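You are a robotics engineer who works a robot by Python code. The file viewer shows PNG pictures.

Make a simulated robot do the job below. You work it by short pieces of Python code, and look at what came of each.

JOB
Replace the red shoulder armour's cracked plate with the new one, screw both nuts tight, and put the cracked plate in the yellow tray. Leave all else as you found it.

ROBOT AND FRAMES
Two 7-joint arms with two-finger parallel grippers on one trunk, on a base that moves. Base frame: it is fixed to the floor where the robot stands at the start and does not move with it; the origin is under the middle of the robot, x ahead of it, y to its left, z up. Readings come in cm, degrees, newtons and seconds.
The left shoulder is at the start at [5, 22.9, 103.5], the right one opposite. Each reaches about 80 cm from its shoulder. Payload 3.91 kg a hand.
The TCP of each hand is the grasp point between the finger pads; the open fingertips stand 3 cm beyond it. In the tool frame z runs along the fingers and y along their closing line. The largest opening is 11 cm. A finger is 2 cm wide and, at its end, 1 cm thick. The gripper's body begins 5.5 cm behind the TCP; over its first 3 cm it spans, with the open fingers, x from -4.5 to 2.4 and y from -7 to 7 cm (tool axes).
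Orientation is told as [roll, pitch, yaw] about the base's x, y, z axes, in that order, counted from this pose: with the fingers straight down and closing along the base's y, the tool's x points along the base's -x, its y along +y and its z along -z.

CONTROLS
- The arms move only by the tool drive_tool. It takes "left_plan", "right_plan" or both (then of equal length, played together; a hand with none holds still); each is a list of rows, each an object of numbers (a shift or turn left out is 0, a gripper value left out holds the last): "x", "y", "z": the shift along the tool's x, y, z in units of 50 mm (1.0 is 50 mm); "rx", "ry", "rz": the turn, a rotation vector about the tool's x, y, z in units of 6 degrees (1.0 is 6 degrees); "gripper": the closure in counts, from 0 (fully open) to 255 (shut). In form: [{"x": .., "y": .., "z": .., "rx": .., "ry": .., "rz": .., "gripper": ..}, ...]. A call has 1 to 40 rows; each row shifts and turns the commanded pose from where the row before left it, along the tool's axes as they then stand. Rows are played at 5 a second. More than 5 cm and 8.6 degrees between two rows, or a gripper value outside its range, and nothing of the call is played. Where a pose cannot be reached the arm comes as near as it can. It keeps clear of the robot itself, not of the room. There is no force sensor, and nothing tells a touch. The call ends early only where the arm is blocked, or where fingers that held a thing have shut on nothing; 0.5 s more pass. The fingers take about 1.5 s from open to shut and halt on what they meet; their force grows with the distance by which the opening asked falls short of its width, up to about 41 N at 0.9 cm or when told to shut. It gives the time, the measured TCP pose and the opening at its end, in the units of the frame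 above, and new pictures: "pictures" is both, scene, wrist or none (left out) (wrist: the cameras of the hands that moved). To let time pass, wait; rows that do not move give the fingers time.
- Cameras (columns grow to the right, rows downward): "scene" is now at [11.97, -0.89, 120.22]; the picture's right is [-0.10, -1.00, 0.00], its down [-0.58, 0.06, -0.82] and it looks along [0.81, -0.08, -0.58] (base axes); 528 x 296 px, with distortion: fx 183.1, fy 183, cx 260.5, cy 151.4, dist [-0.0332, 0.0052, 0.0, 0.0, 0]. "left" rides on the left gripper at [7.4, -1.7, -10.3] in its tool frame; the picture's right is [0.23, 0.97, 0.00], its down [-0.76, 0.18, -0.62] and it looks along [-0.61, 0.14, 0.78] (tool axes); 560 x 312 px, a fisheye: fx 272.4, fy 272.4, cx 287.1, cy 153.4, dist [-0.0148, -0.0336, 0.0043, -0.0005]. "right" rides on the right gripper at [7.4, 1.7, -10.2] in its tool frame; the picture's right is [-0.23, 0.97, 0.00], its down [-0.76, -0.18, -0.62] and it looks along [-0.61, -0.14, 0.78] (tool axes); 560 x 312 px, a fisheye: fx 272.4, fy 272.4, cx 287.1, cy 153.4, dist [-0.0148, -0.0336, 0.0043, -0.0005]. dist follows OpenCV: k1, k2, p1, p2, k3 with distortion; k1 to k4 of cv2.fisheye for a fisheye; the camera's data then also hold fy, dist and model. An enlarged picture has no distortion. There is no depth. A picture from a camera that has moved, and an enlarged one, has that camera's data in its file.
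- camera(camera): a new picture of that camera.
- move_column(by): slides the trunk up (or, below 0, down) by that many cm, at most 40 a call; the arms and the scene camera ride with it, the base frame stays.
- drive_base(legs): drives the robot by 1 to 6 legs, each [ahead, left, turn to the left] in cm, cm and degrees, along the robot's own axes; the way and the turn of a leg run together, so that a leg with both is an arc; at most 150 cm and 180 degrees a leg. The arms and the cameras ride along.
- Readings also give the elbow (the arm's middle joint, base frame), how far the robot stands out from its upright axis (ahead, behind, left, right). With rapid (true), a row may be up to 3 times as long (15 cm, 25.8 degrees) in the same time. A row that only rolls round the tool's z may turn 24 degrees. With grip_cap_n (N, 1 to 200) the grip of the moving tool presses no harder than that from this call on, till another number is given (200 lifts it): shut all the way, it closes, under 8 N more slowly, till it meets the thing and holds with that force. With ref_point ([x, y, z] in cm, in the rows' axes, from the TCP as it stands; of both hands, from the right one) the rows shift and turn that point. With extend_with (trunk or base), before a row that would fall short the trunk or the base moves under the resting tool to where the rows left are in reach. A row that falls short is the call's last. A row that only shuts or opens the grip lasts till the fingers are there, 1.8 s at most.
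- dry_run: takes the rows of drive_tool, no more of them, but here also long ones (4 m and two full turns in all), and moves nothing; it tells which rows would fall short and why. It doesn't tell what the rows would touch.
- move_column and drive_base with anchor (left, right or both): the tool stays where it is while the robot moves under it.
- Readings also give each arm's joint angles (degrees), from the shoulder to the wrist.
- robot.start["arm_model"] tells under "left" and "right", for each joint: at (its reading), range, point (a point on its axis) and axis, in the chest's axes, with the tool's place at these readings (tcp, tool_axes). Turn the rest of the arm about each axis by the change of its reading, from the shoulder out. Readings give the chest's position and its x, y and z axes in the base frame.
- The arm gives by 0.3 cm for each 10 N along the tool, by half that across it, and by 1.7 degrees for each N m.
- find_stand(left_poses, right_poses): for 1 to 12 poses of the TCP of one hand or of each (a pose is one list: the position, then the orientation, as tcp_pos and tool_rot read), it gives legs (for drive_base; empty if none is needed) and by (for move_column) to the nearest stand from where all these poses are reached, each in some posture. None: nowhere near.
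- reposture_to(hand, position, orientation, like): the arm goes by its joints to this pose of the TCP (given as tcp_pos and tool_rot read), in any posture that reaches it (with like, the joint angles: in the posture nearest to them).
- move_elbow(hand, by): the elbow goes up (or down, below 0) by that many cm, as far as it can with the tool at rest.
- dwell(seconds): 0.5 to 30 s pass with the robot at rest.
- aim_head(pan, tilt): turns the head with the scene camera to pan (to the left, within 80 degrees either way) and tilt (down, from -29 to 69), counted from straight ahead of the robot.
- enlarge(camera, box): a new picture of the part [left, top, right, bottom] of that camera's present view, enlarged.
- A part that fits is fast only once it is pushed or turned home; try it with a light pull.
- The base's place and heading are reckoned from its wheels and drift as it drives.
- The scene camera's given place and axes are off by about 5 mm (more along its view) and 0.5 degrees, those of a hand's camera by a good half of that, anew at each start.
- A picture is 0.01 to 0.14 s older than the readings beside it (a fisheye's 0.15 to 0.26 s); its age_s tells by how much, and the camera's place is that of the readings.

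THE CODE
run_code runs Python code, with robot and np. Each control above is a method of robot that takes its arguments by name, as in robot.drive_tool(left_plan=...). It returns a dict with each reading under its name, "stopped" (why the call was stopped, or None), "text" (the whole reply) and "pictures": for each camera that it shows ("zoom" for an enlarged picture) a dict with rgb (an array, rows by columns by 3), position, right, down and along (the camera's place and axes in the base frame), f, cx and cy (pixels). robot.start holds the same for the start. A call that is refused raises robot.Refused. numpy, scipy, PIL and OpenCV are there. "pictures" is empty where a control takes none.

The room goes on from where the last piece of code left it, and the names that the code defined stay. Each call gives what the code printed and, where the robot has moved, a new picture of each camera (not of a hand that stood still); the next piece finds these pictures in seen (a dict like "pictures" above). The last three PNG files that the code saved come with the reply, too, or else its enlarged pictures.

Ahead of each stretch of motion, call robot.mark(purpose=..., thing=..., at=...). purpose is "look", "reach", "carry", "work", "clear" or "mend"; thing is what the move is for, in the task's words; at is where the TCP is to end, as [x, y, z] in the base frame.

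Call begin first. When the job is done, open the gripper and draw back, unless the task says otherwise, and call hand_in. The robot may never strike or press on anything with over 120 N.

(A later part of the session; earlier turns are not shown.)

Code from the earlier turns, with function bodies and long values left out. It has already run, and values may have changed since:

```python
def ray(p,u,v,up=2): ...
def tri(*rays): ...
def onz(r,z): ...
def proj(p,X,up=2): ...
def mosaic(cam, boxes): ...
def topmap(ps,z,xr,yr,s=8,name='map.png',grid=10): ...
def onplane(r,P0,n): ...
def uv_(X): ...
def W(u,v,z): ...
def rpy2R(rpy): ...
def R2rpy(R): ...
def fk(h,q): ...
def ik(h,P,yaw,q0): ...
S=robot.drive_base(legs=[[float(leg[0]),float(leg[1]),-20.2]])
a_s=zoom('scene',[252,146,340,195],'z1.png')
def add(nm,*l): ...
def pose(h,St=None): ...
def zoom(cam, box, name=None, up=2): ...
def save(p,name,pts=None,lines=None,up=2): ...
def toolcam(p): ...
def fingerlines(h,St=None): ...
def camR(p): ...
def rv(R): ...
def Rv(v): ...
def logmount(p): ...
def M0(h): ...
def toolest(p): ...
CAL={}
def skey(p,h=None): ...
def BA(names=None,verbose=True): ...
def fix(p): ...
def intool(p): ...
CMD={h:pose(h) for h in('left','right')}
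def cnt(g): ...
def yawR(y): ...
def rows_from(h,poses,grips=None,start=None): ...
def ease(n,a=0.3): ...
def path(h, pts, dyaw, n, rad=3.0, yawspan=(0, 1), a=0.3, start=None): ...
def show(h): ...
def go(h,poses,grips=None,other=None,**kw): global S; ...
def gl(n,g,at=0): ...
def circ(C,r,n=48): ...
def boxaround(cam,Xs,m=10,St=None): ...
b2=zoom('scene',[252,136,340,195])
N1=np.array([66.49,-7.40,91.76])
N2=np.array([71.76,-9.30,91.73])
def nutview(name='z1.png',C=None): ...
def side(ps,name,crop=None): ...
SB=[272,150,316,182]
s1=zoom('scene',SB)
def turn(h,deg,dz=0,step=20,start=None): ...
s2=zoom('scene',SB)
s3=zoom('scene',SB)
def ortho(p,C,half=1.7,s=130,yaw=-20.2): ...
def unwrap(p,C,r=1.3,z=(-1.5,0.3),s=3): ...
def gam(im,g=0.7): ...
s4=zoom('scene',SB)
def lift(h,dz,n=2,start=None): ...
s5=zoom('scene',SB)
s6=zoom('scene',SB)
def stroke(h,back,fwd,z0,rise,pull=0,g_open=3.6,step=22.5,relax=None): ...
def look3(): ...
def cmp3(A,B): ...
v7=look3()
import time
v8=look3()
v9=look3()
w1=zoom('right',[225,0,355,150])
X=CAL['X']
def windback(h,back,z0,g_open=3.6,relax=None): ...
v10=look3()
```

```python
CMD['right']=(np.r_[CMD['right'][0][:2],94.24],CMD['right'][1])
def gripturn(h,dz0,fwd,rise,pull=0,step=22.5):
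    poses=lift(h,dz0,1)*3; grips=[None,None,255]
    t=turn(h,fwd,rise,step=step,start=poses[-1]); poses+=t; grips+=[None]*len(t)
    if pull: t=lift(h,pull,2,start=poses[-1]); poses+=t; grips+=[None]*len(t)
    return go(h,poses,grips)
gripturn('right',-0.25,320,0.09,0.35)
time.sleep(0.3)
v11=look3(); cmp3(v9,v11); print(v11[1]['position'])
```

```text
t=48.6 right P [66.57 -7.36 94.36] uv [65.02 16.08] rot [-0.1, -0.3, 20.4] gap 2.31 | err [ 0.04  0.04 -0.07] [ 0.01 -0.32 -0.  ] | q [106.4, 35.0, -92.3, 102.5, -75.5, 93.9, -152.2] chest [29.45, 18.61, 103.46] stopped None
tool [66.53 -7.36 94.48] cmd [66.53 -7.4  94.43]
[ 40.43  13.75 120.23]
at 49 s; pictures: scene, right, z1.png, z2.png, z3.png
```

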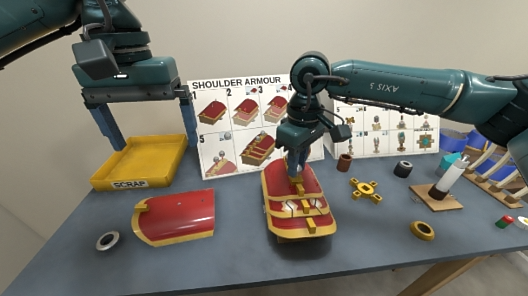

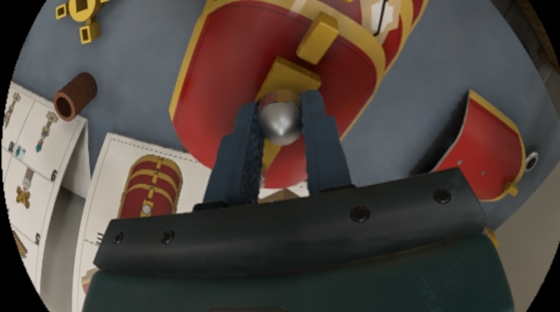

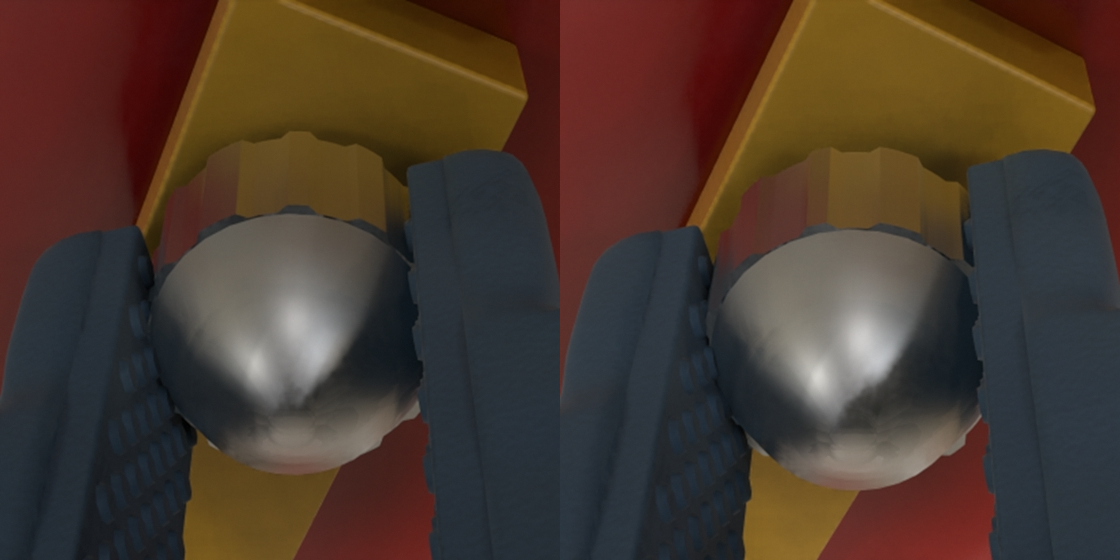

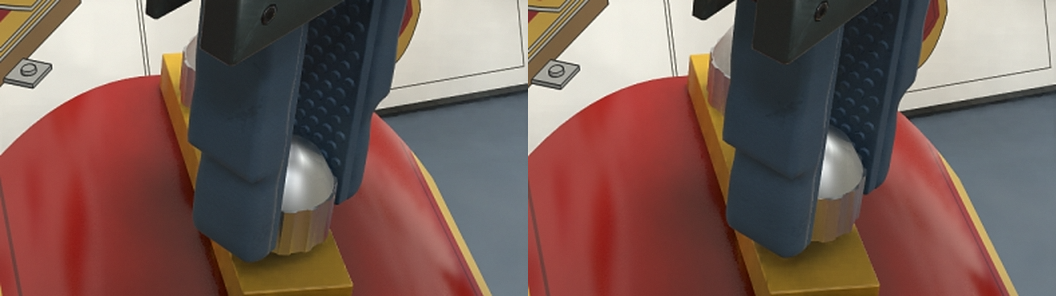

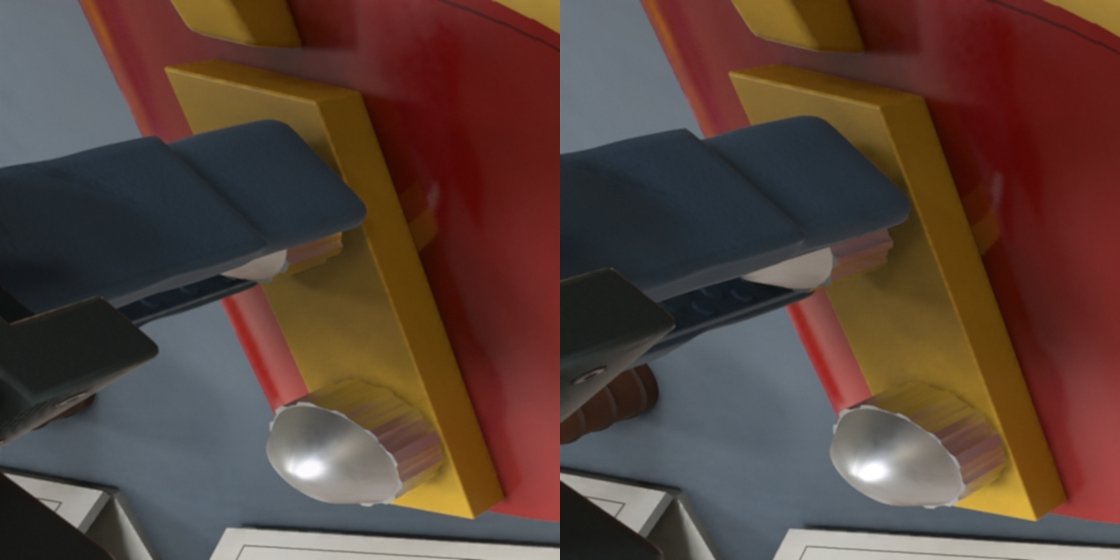

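```python
PK1=W(57.3,-3.8,83.4)
robot.mark(purpose='carry',thing='front nut: set aside on the table',at=[float(x) for x in PK1])
P=CMD['right'][0]
pp=lift('right',2.0,3)
pp+=path('right',[P+[0,0,4.5],W(57.3,-3.8,93),W(57.3,-3.8,85.0)],-220.6,20,rad=4,yawspan=(0.02,0.9),a=0.2,start=pp[-1])
print(robot.dry_run(right_plan=rows_from('right',pp))['text'])
go('right',pp,rapid=True); time.sleep(0.4)
d_r=zoom('right',[130,0,450,170],'z1.png'); d_s=zoom('scene',[300,170,440,250],'z2.png')
st_s=zoom('scene',SB); st_l=zoom('left',[55,45,100,115]); side([st_s,st_l],'z3.png')
```

```text
every row is in reach
t=53.6 right P [ 52.41 -23.42  84.98] uv [57.27 -3.88] rot [0.0, -0.1, 160.0] gap 2.31 | err [-0.05 -0.07 -0.02] [0.03 0.09 0.2 ] | q [112.5, 75.7, -113.6, 124.3, -86.5, 85.5, 47.6] chest [29.45, 18.61, 103.48] stopped None
at 54 s; pictures: scene, right, z1.png, z2.png, z3.png
```

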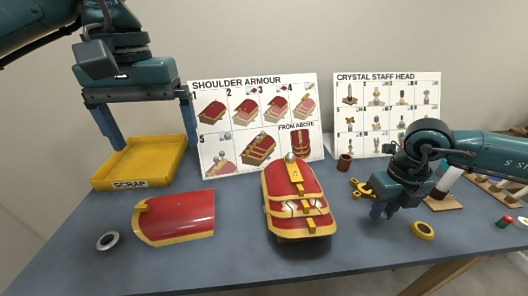

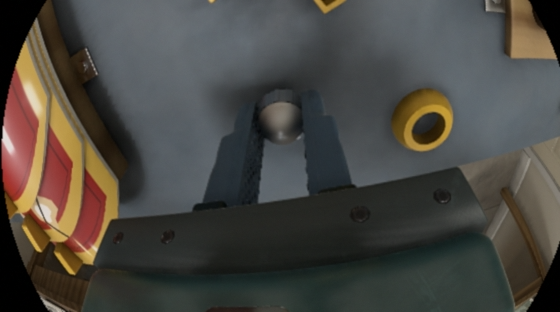

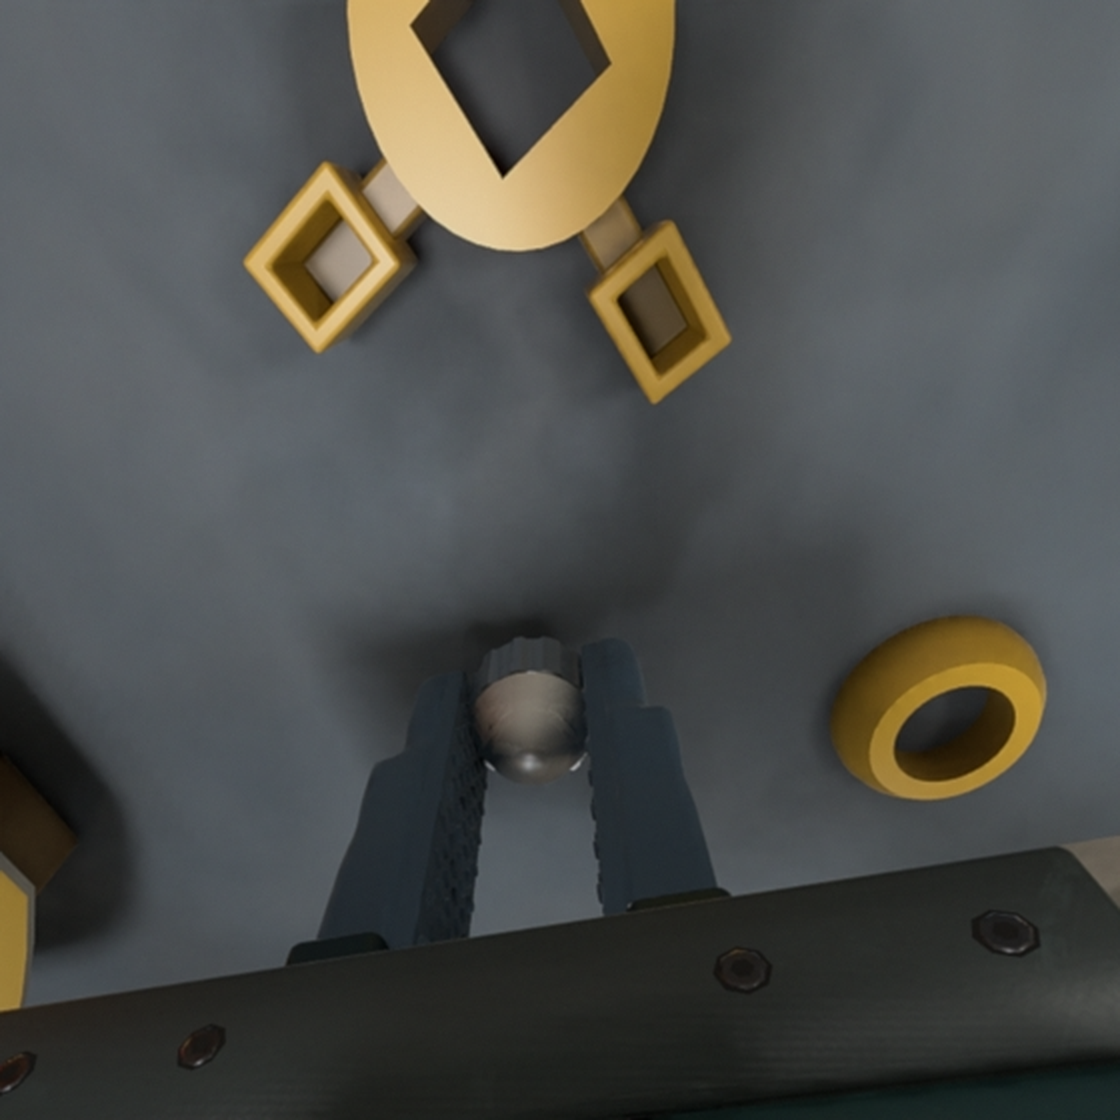

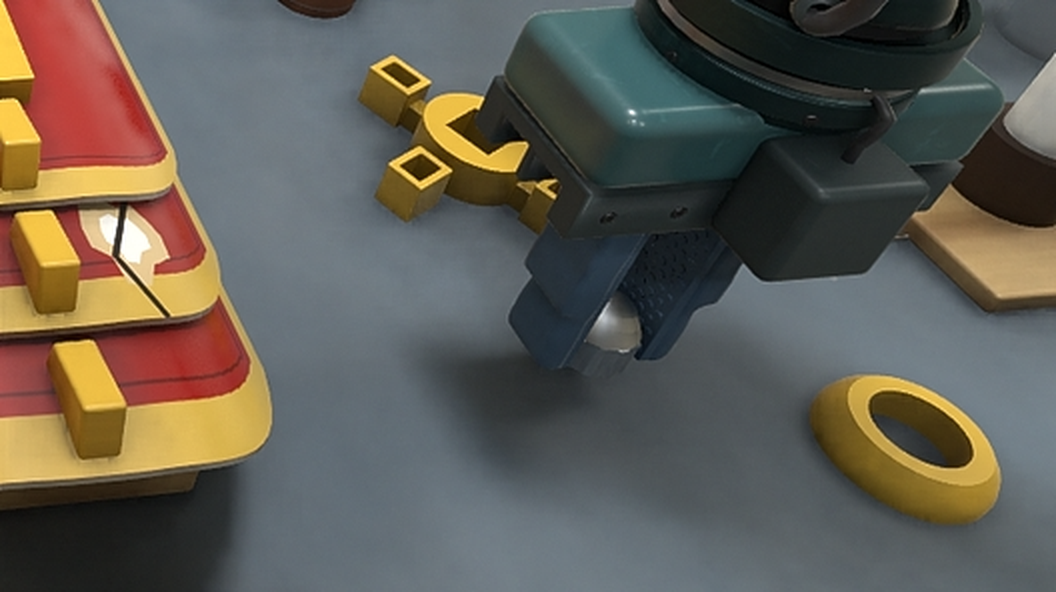

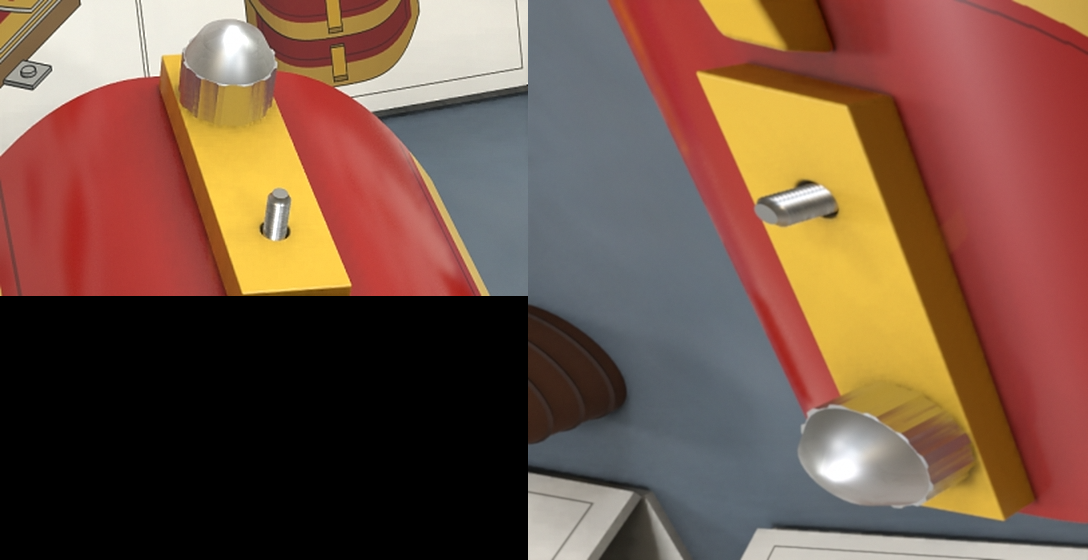

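```python
def T(*l):
    X_,e=tri(*[ray(fix(o[0]),*o[1:]) for o in l]); print(X_,uv_(X_),e); return X_
T((d_r,78,839),(d_s,195,489)); T((d_r,416,260),(d_s,441,204)); T((d_r,318,352),(d_s,417,188)); T((d_r,245,263),(d_s,385,167))
ST1=T((st_s,280.5,193.5,1),(st_l,766-528,214,1))
T((st_s,275,232,1),(st_l,817-528,199,1));
# nut in hand (tool frame)
def nut_in_hand(p,ring=1.9,name=None):
    q=intool(p); save(q,name or 'z1.png',lines=[circ([0,0,ring],1.3),circ([0,0,ring+1.4],1.3)])
nut_in_hand(nutview(None))
```

```text
[54.67 -9.14 79.97] [54.47 10.3  79.97] [0.07, 0.07]
[ 59.56 -25.81  80.02] [64.81 -3.65 80.02] [0.09, 0.09]
[ 59.54 -23.91  81.79] [64.13 -1.88 81.79] [0.05, 0.05]
[ 60.94 -23.77  81.64] [65.4  -1.27 81.64] [0.0, 0.0]
[66.69 -7.59 91.38] [65.21 15.91 91.38] [0.02, 0.02]
[66.68 -7.6  90.07] [65.2  15.9  90.07] [0.0, 0.0]
at 54 s; pictures: z1.png
```

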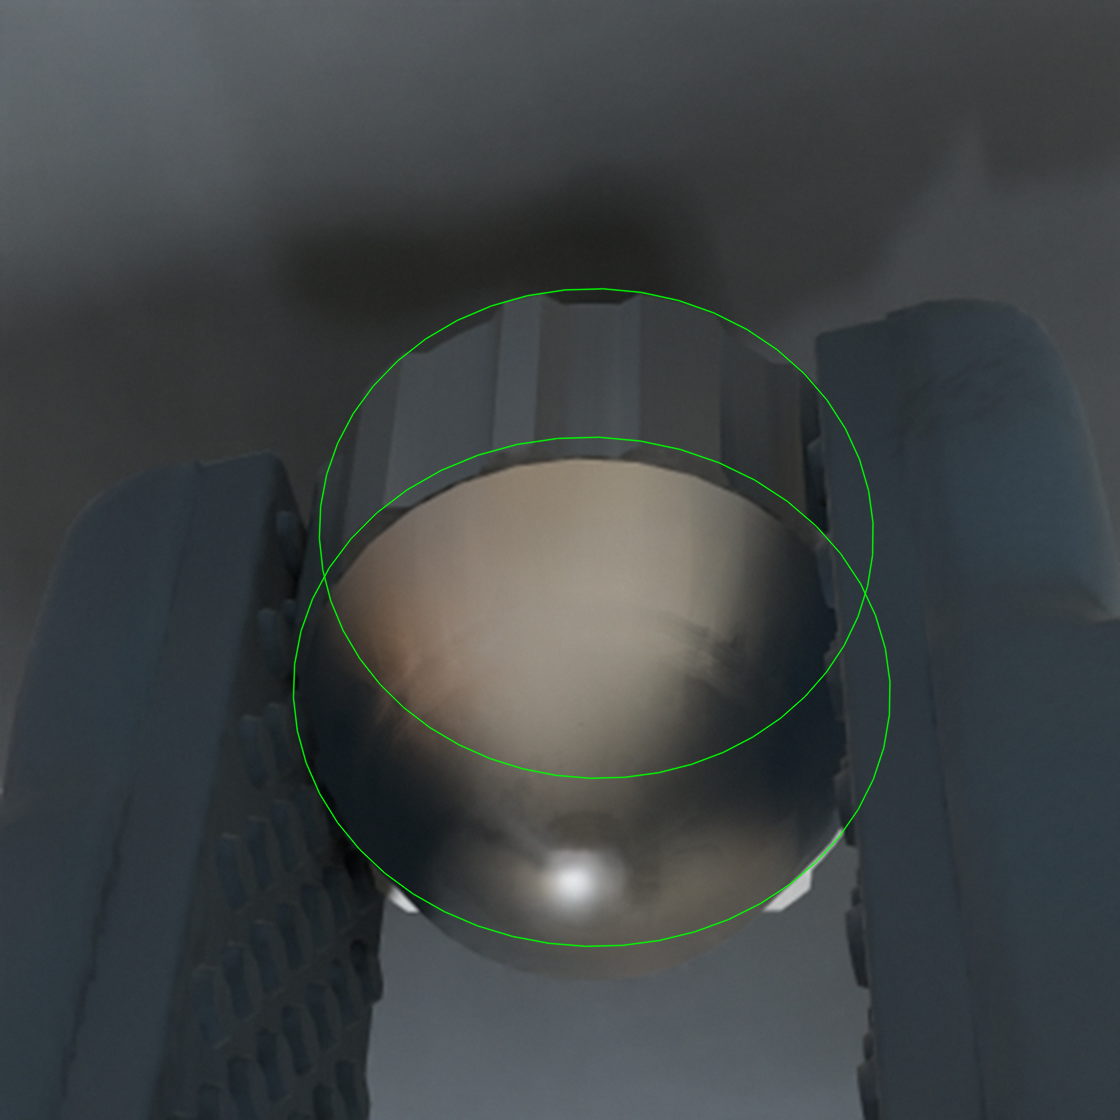

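```python
pp=path('right',[W(57.3,-3.8,83.3)],0,4)
go('right',pp+[pp[-1]]*2,gl(6,cnt(3.8),5)); time.sleep(0.3)
PK1=CMD['right']; pk1_pic=nutview(None); nut_in_hand(pk1_pic,name='z1.png')
robot.mark(purpose='reach',thing='rear nut',at=[float(N2[0]),float(N2[1]),93.65])
pp=lift('right',3.0,3)
pp+=path('right',[W(58,-3,99),np.r_[N2[:2],100],np.r_[N2[:2],97.0]],-108,16,rad=6,yawspan=(0.05,0.95),a=0.2,start=pp[-1])
print(min(p[0][2] for p in pp if uv_(p[0])[1]>10))
go('right',pp,rapid=True); time.sleep(0.4)
e_r=zoom('right',[230,40,410,140]); save(fix(e_r),'z2.png',pts=[X[k] for k in ('barFL','barFR','barBL')]+[np.r_[N1[:2],91.65]],lines=[circ(N2,1.32)])
e_s=zoom('scene',[340,190,440,250],'z3.png')
```

```text
t=55.1 right P [ 52.51 -23.4   83.47] uv [57.36 -3.83] rot [0.0, 0.0, 159.5] gap 3.81 | err [ 0.05 -0.05  0.17] [ 0.   0.  -0.3] | q [110.1, 75.6, -114.6, 124.2, -88.7, 83.1, 48.3] chest [29.45, 18.61, 103.48] stopped None
97.0
t=59.3 right P [71.72 -9.32 97.14] uv [70.53 16.02] rot [0.2, 0.2, 51.9] gap 3.81 | err [-0.04 -0.02  0.14] [-0.03  0.28  0.1 ] | q [120.9, 26.3, -112.0, 86.0, -62.0, 85.8, 161.7] chest [29.45, 18.61, 103.46] stopped None
at 59 s; pictures: scene, right, z1.png, z2.png, z3.png
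```

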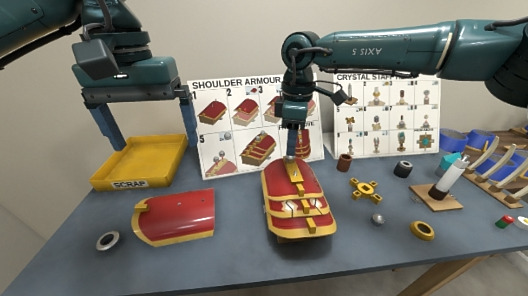

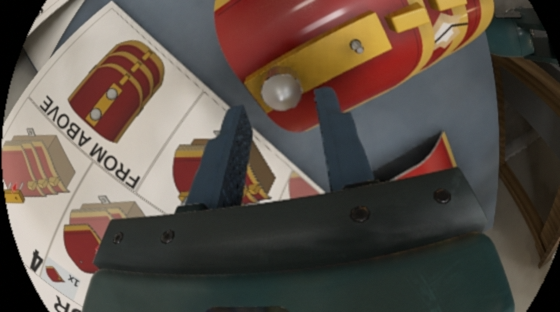

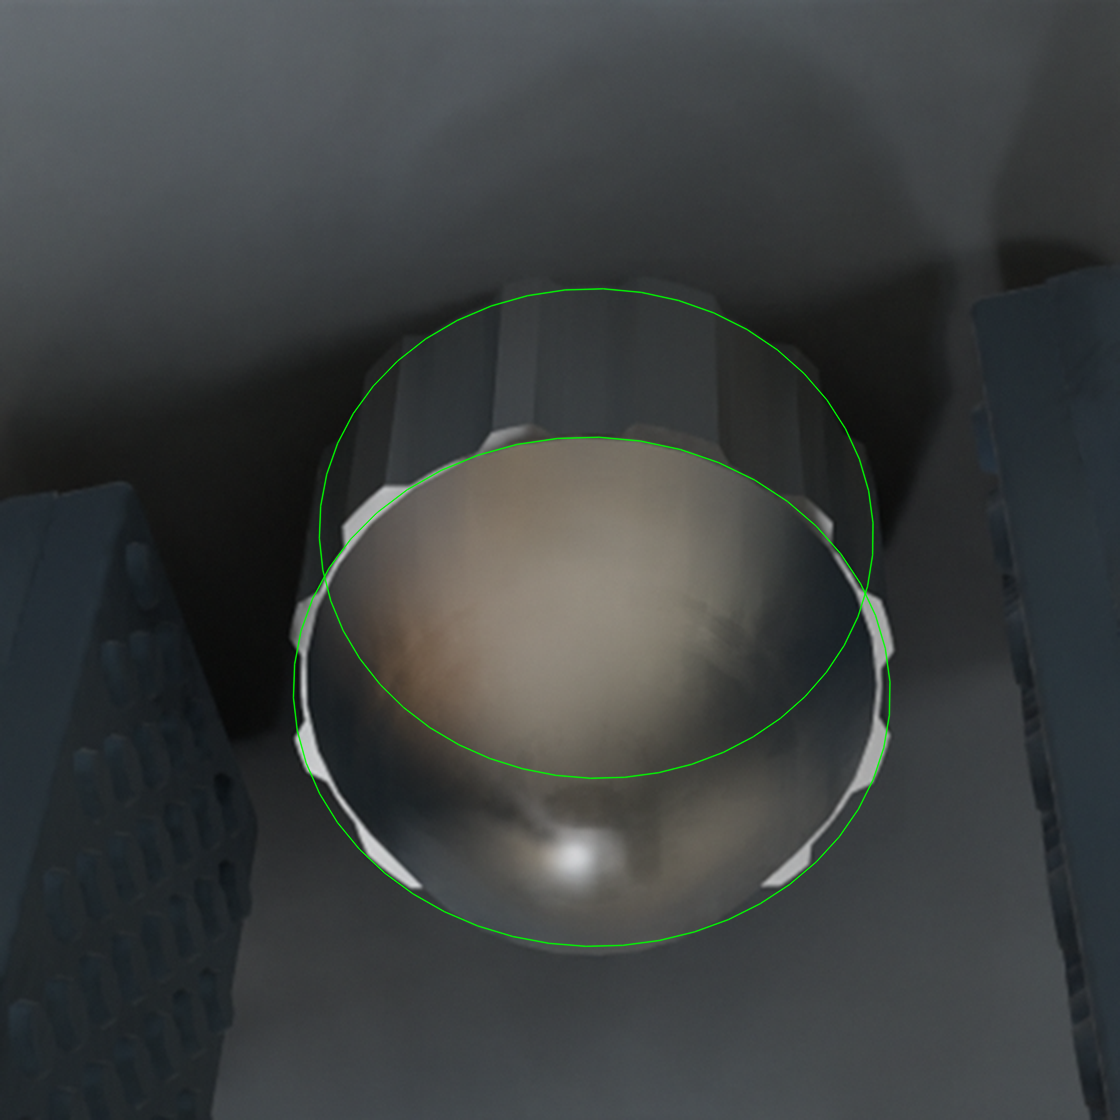

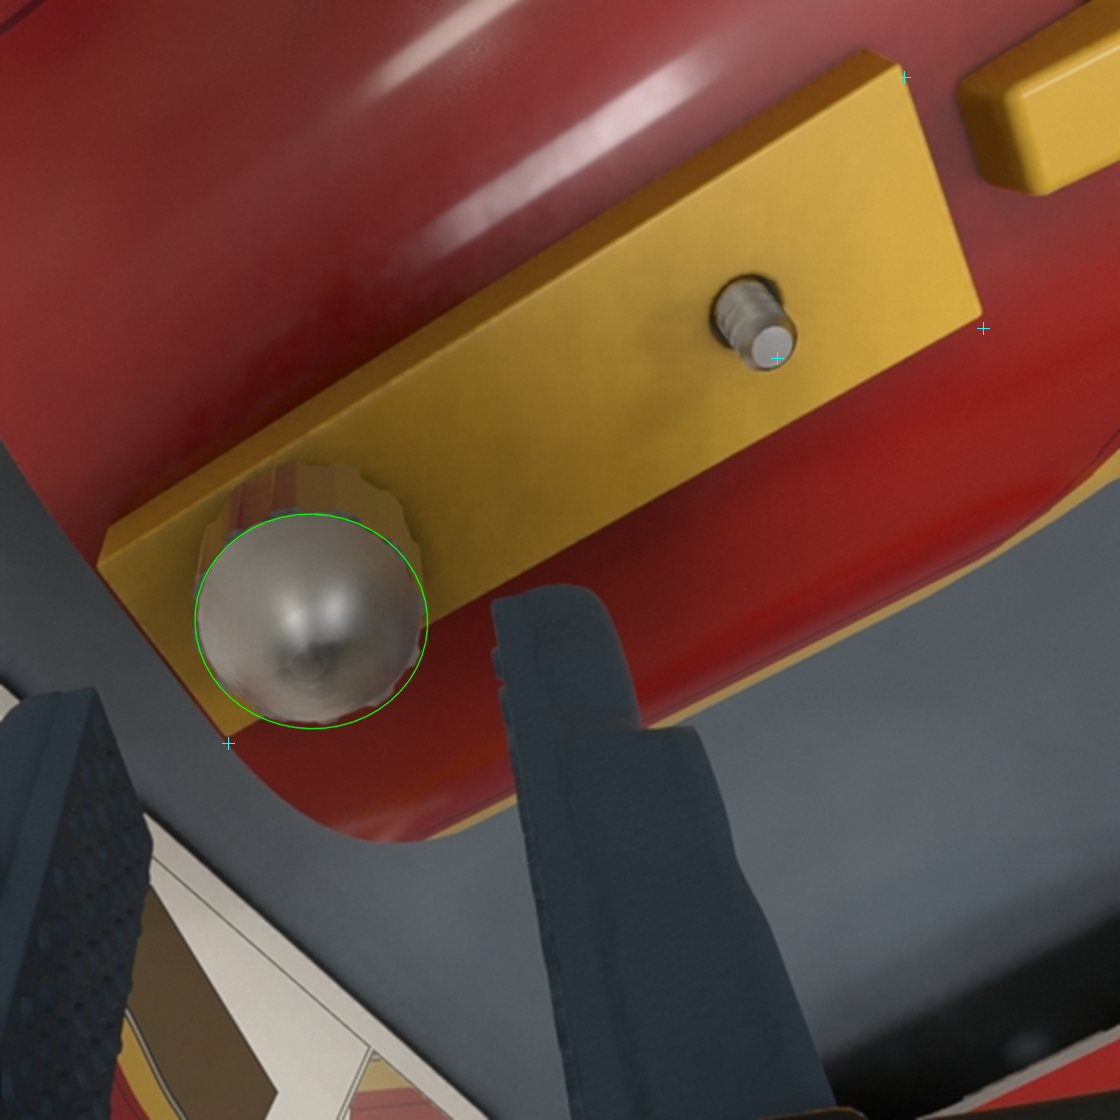

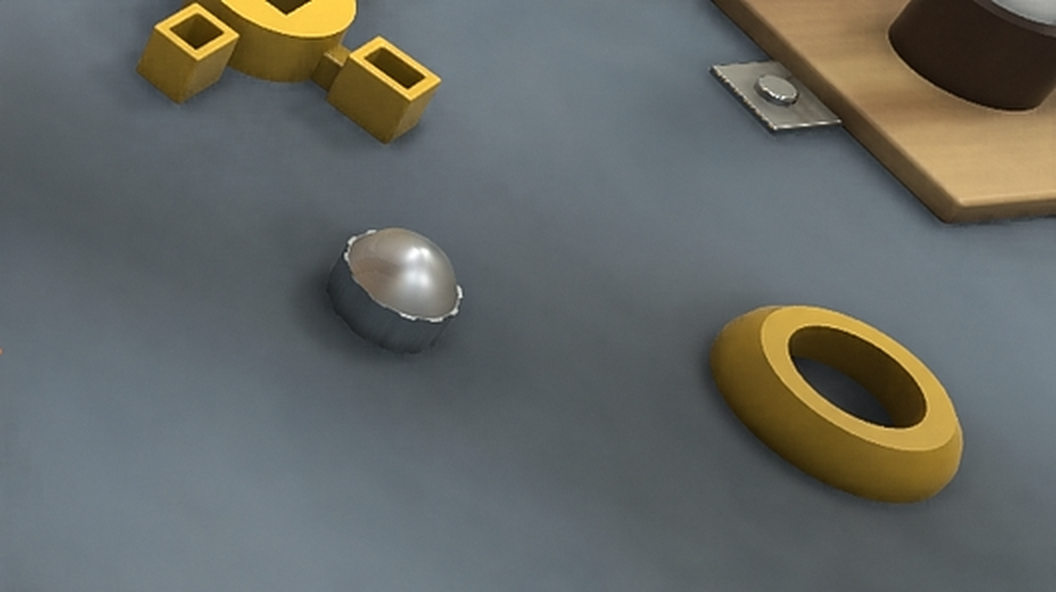

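```python
print(toolest(e_r)[0],toolest(pk1_pic)[0])
def rebase(h,d): CMD[h]=(CMD[h][0]+np.array(d,float),CMD[h][1])
rebase('right',[0,0,0.12])
pp=path('right',[np.r_[N2[:2]+[0.02,-0.02],93.65]],1.0,5)
go('right',pp+[pp[-1]]*2,gl(7,255,6))
k0=nutview(None)
robot.mark(purpose='work',thing='rear nut: unscrew',at=[float(x) for x in CMD['right'][0]])
pp=turn('right',20,0.005,step=10); pp+=turn('right',300,0.085,step=22,start=pp[-1])
go('right',pp); k1=nutview(None)
stroke('right',-320,320,CMD['right'][0][2],0.09,step=23); time.sleep(0.3)
k2=nutview(None); side([k0,k1,k2],'z1.png')
side([st_l,zoom('left',[55,45,100,115])],'z2.png')
```

```text
[71.72 -9.27 97.11] [ 52.43 -23.42  83.46]
t=61.2 right P [71.87 -9.23 93.6 ] uv [70.64 16.15] rot [0.2, 0.2, 52.6] gap 2.33 | err [ 0.09  0.09 -0.05] [-0.04  0.28 -0.2 ] | q [118.8, 26.4, -114.7, 88.2, -63.7, 81.2, 161.6] chest [29.5, 18.68, 103.41] stopped None
t=64.9 right P [71.73 -9.33 93.7 ] uv [70.54 16.01] rot [0.1, 0.0, 13.2] gap 2.32 | err [-0.05 -0.01 -0.04] [0.1  0.02 0.4 ] | q [101.2, 29.9, -89.1, 88.4, -80.3, 96.8, -153.6] chest [29.5, 18.68, 103.43] stopped None
t=72.5 right P [71.87 -9.28 93.87] uv [70.65 16.11] rot [0.1, 0.0, 12.8] gap 2.29 | err [0.09 0.04 0.04] [ 0.1   0.02 -0.  ] | q [100.6, 29.8, -88.1, 88.3, -80.9, 97.4, -153.3] chest [29.5, 18.64, 103.45] stopped None
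at 72 s; pictures: scene, right, z1.png, z2.png
```

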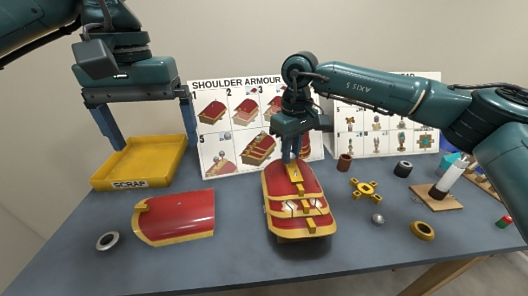

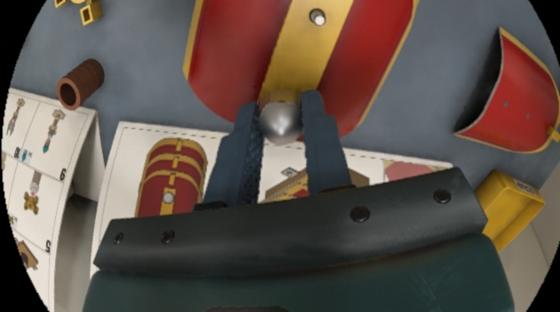

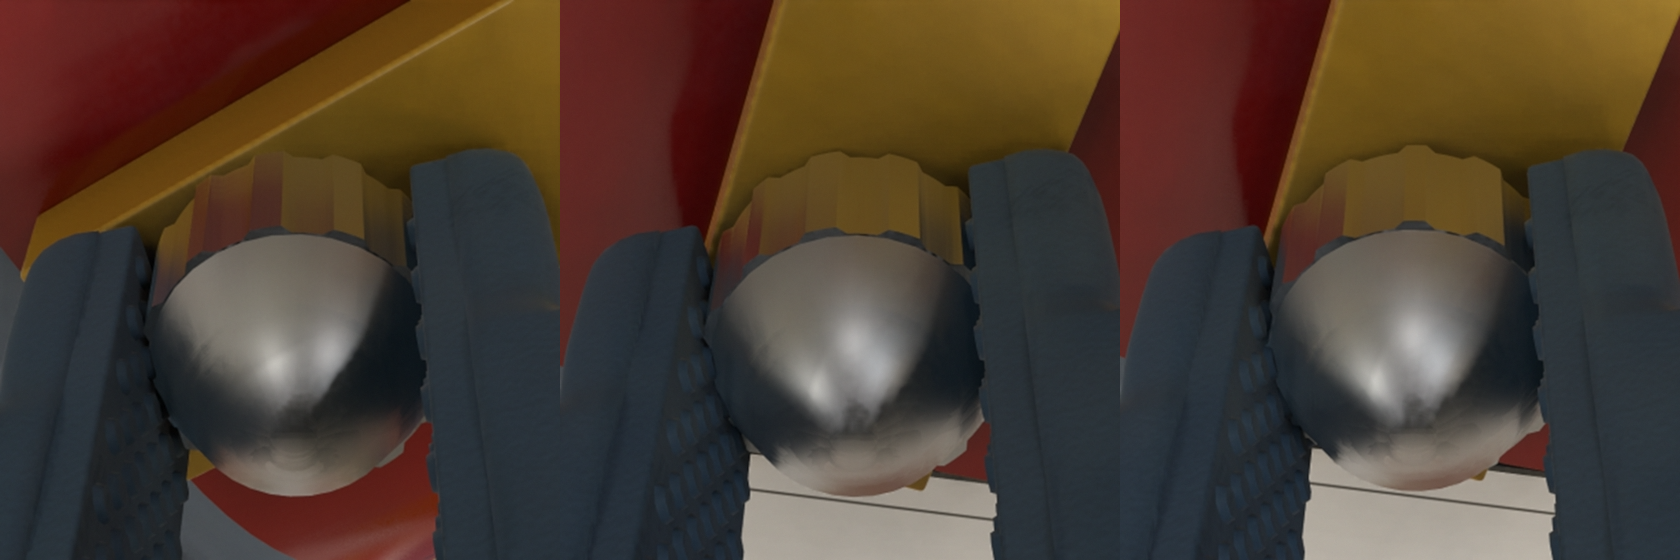

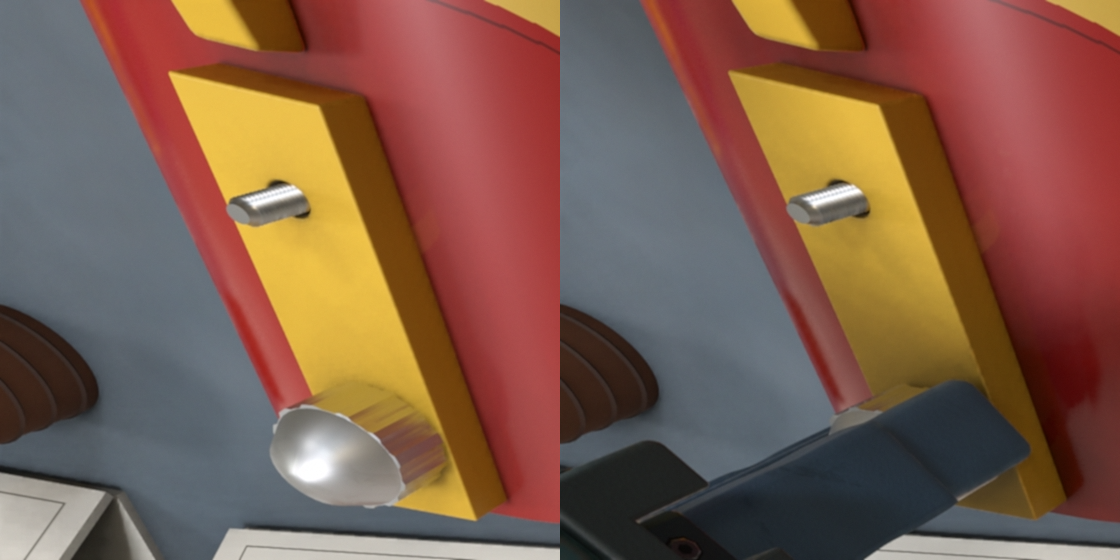

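```python
ks=[]
for i in range(3):
    rebase('right',[0,0,0.07])
    stroke('right',-320,320,93.65+0.09*(i+2),0.09,pull=0.35 if i==2 else 0,step=23)
    if i==2: time.sleep(0.3)
    ks.append(nutview(None)); print(toolest(ks[-1])[0])
side(ks,'z1.png'); side([st_s,zoom('scene',SB)],'z2.png')
```

```text
t=80.1 right P [71.77 -9.39 93.87] uv [70.6  15.97] rot [0.0, 0.1, 12.7] gap 2.29 | err [-0.01 -0.07 -0.05] [-0.02  0.1  -0.1 ] | q [101.1, 29.8, -88.7, 88.2, -80.4, 97.2, -153.2] chest [29.51, 18.64, 103.42] stopped None
[71.76 -9.32 93.91]
t=87.5 right P [71.76 -9.46 94.02] uv [70.61 15.9 ] rot [-0.1, 0.0, 12.7] gap 2.29 | err [-0.02 -0.14  0.01] [-0.1  -0.02 -0.1 ] | q [101.3, 29.8, -88.7, 88.2, -80.3, 97.3, -153.2] chest [29.59, 18.7, 103.37] stopped None
[71.76 -9.34 94.03]
t=95.4 right P [71.81 -9.33 94.43] uv [70.61 16.04] rot [-0.1, -0.1, 12.8] gap 2.3 | err [ 0.03 -0.01 -0.02] [-0.08 -0.12 -0.  ] | q [101.3, 29.7, -87.9, 88.1, -80.5, 98.0, -153.3] chest [29.47, 18.6, 103.47] stopped None
[71.77 -9.32 94.47]
at 95 s; pictures: scene, right, z1.png, z2.png
```

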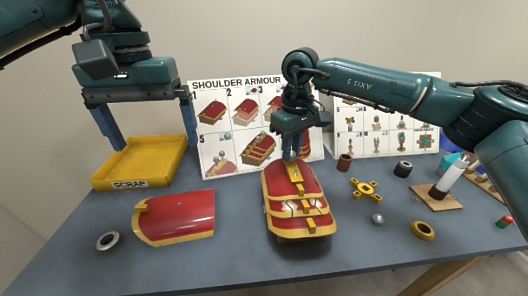

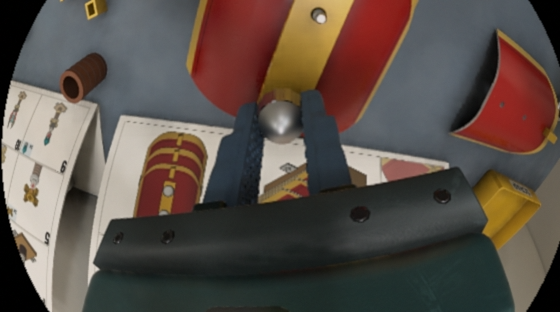

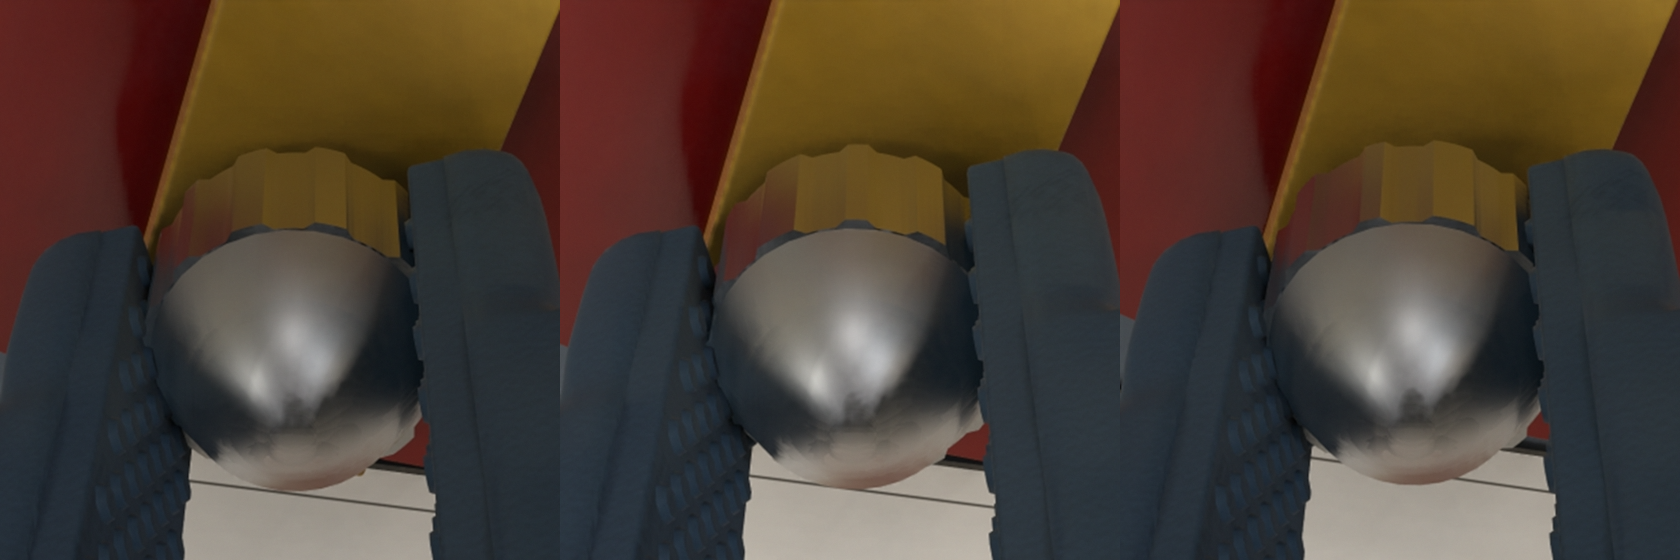

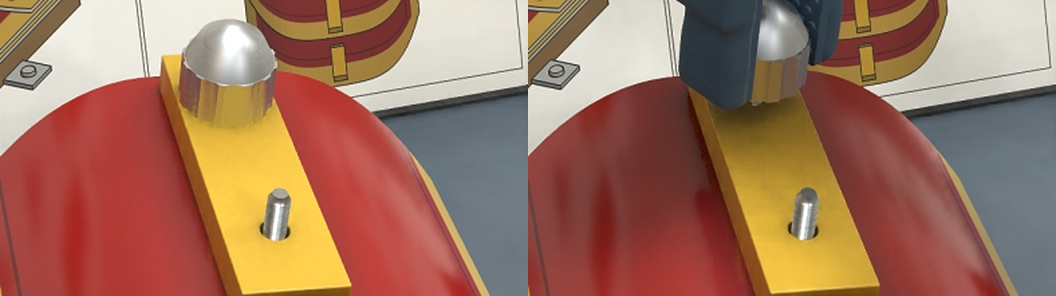

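```python
def cyaw(h): return R2rpy(CMD[h][1])[2]
def wrap(a): return (a+180)%360-180
AY=-19.8
robot.mark(purpose='carry',thing='rear nut: set aside on the table',at=[float(x) for x in W(52.6,-3.8,83.4)])
P=CMD['right'][0]
pp=lift('right',2.0,3)
pp+=path('right',[P+[0,0,4.0],W(52.6,-3.8,93),W(52.6,-3.8,84.4)],wrap(AY-cyaw('right')),15,rad=5,yawspan=(0.02,0.85),a=0.22,start=pp[-1])
pp+=path('right',[W(52.6,-3.8,83.4)],0,3,start=pp[-1])
go('right',pp+[pp[-1]]*2,gl(len(pp)+2,cnt(4.2),len(pp)+1)); time.sleep(0.3)
PK2=CMD['right']; pk2_pic=nutview(None); nut_in_hand(pk2_pic,2.0,name='z1.png'); print(toolest(pk2_pic)[0])
BC=0.5*(N1+N2)
robot.mark(purpose='reach',thing='gold bar under the nuts',at=[float(BC[0]),float(BC[1]),92.5])
pp=path('right',[W(52.6,-3.8,95),np.r_[BC[:2],100.5],np.r_[BC[:2],96.0]],0,15,rad=6,a=0.25)
print([uv_(p[0]) for p in pp])
go('right',pp); time.sleep(0.4)
h_r=zoom('right',[215,10,355,170]); save(fix(h_r),'z2.png',pts=[X[k] for k in ('barFL','barFR','barBL')]+[np.r_[N1[:2],91.65],np.r_[N2[:2],91.65]])
h_s=zoom('scene',SB,'z3.png')
```

```text
t=100.3 right P [ 48.06 -21.75  83.61] uv [52.61 -3.82] rot [-0.2, 0.1, -19.7] gap 4.22 | err [ 0.01 -0.02  0.21] [-0.15  0.16  0.1 ] | q [90.5, 83.7, -92.8, 134.0, -91.7, 88.5, -129.6] chest [29.47, 18.6, 103.49] stopped None
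[ 47.98 -21.73  83.6 ]
[array([52.6 , -3.8 , 83.85]), array([52.6 , -3.8 , 85.22]), array([52.6 , -3.8 , 87.49]), array([52.67, -3.71, 90.66]), array([53.45, -2.69, 93.76]), array([55.1 , -0.53, 95.74]), array([57.09,  2.08, 96.63]), array([59.11,  4.72, 97.36]), array([61.13,  7.36, 98.09]), array([63.15, 10.  , 98.83]), array([65.17, 12.65, 99.51]), array([67.09, 15.16, 99.53]), array([67.76, 16.03, 97.82]), array([67.76, 16.03, 96.45]), array([67.76, 16.03, 96.  ])]
t=103.6 right P [69.25 -8.2  96.17] uv [67.82 16.22] rot [-0.2, 0.0, -19.7] gap 4.22 | err [0.12 0.15 0.17] [-0.19  0.07  0.1 ] | q [104.5, 31.8, -88.4, 94.2, -77.0, 98.5, -116.5] chest [29.47, 18.6, 103.46] stopped None
at 104 s; pictures: scene, right, z1.png, z2.png, z3.png
```

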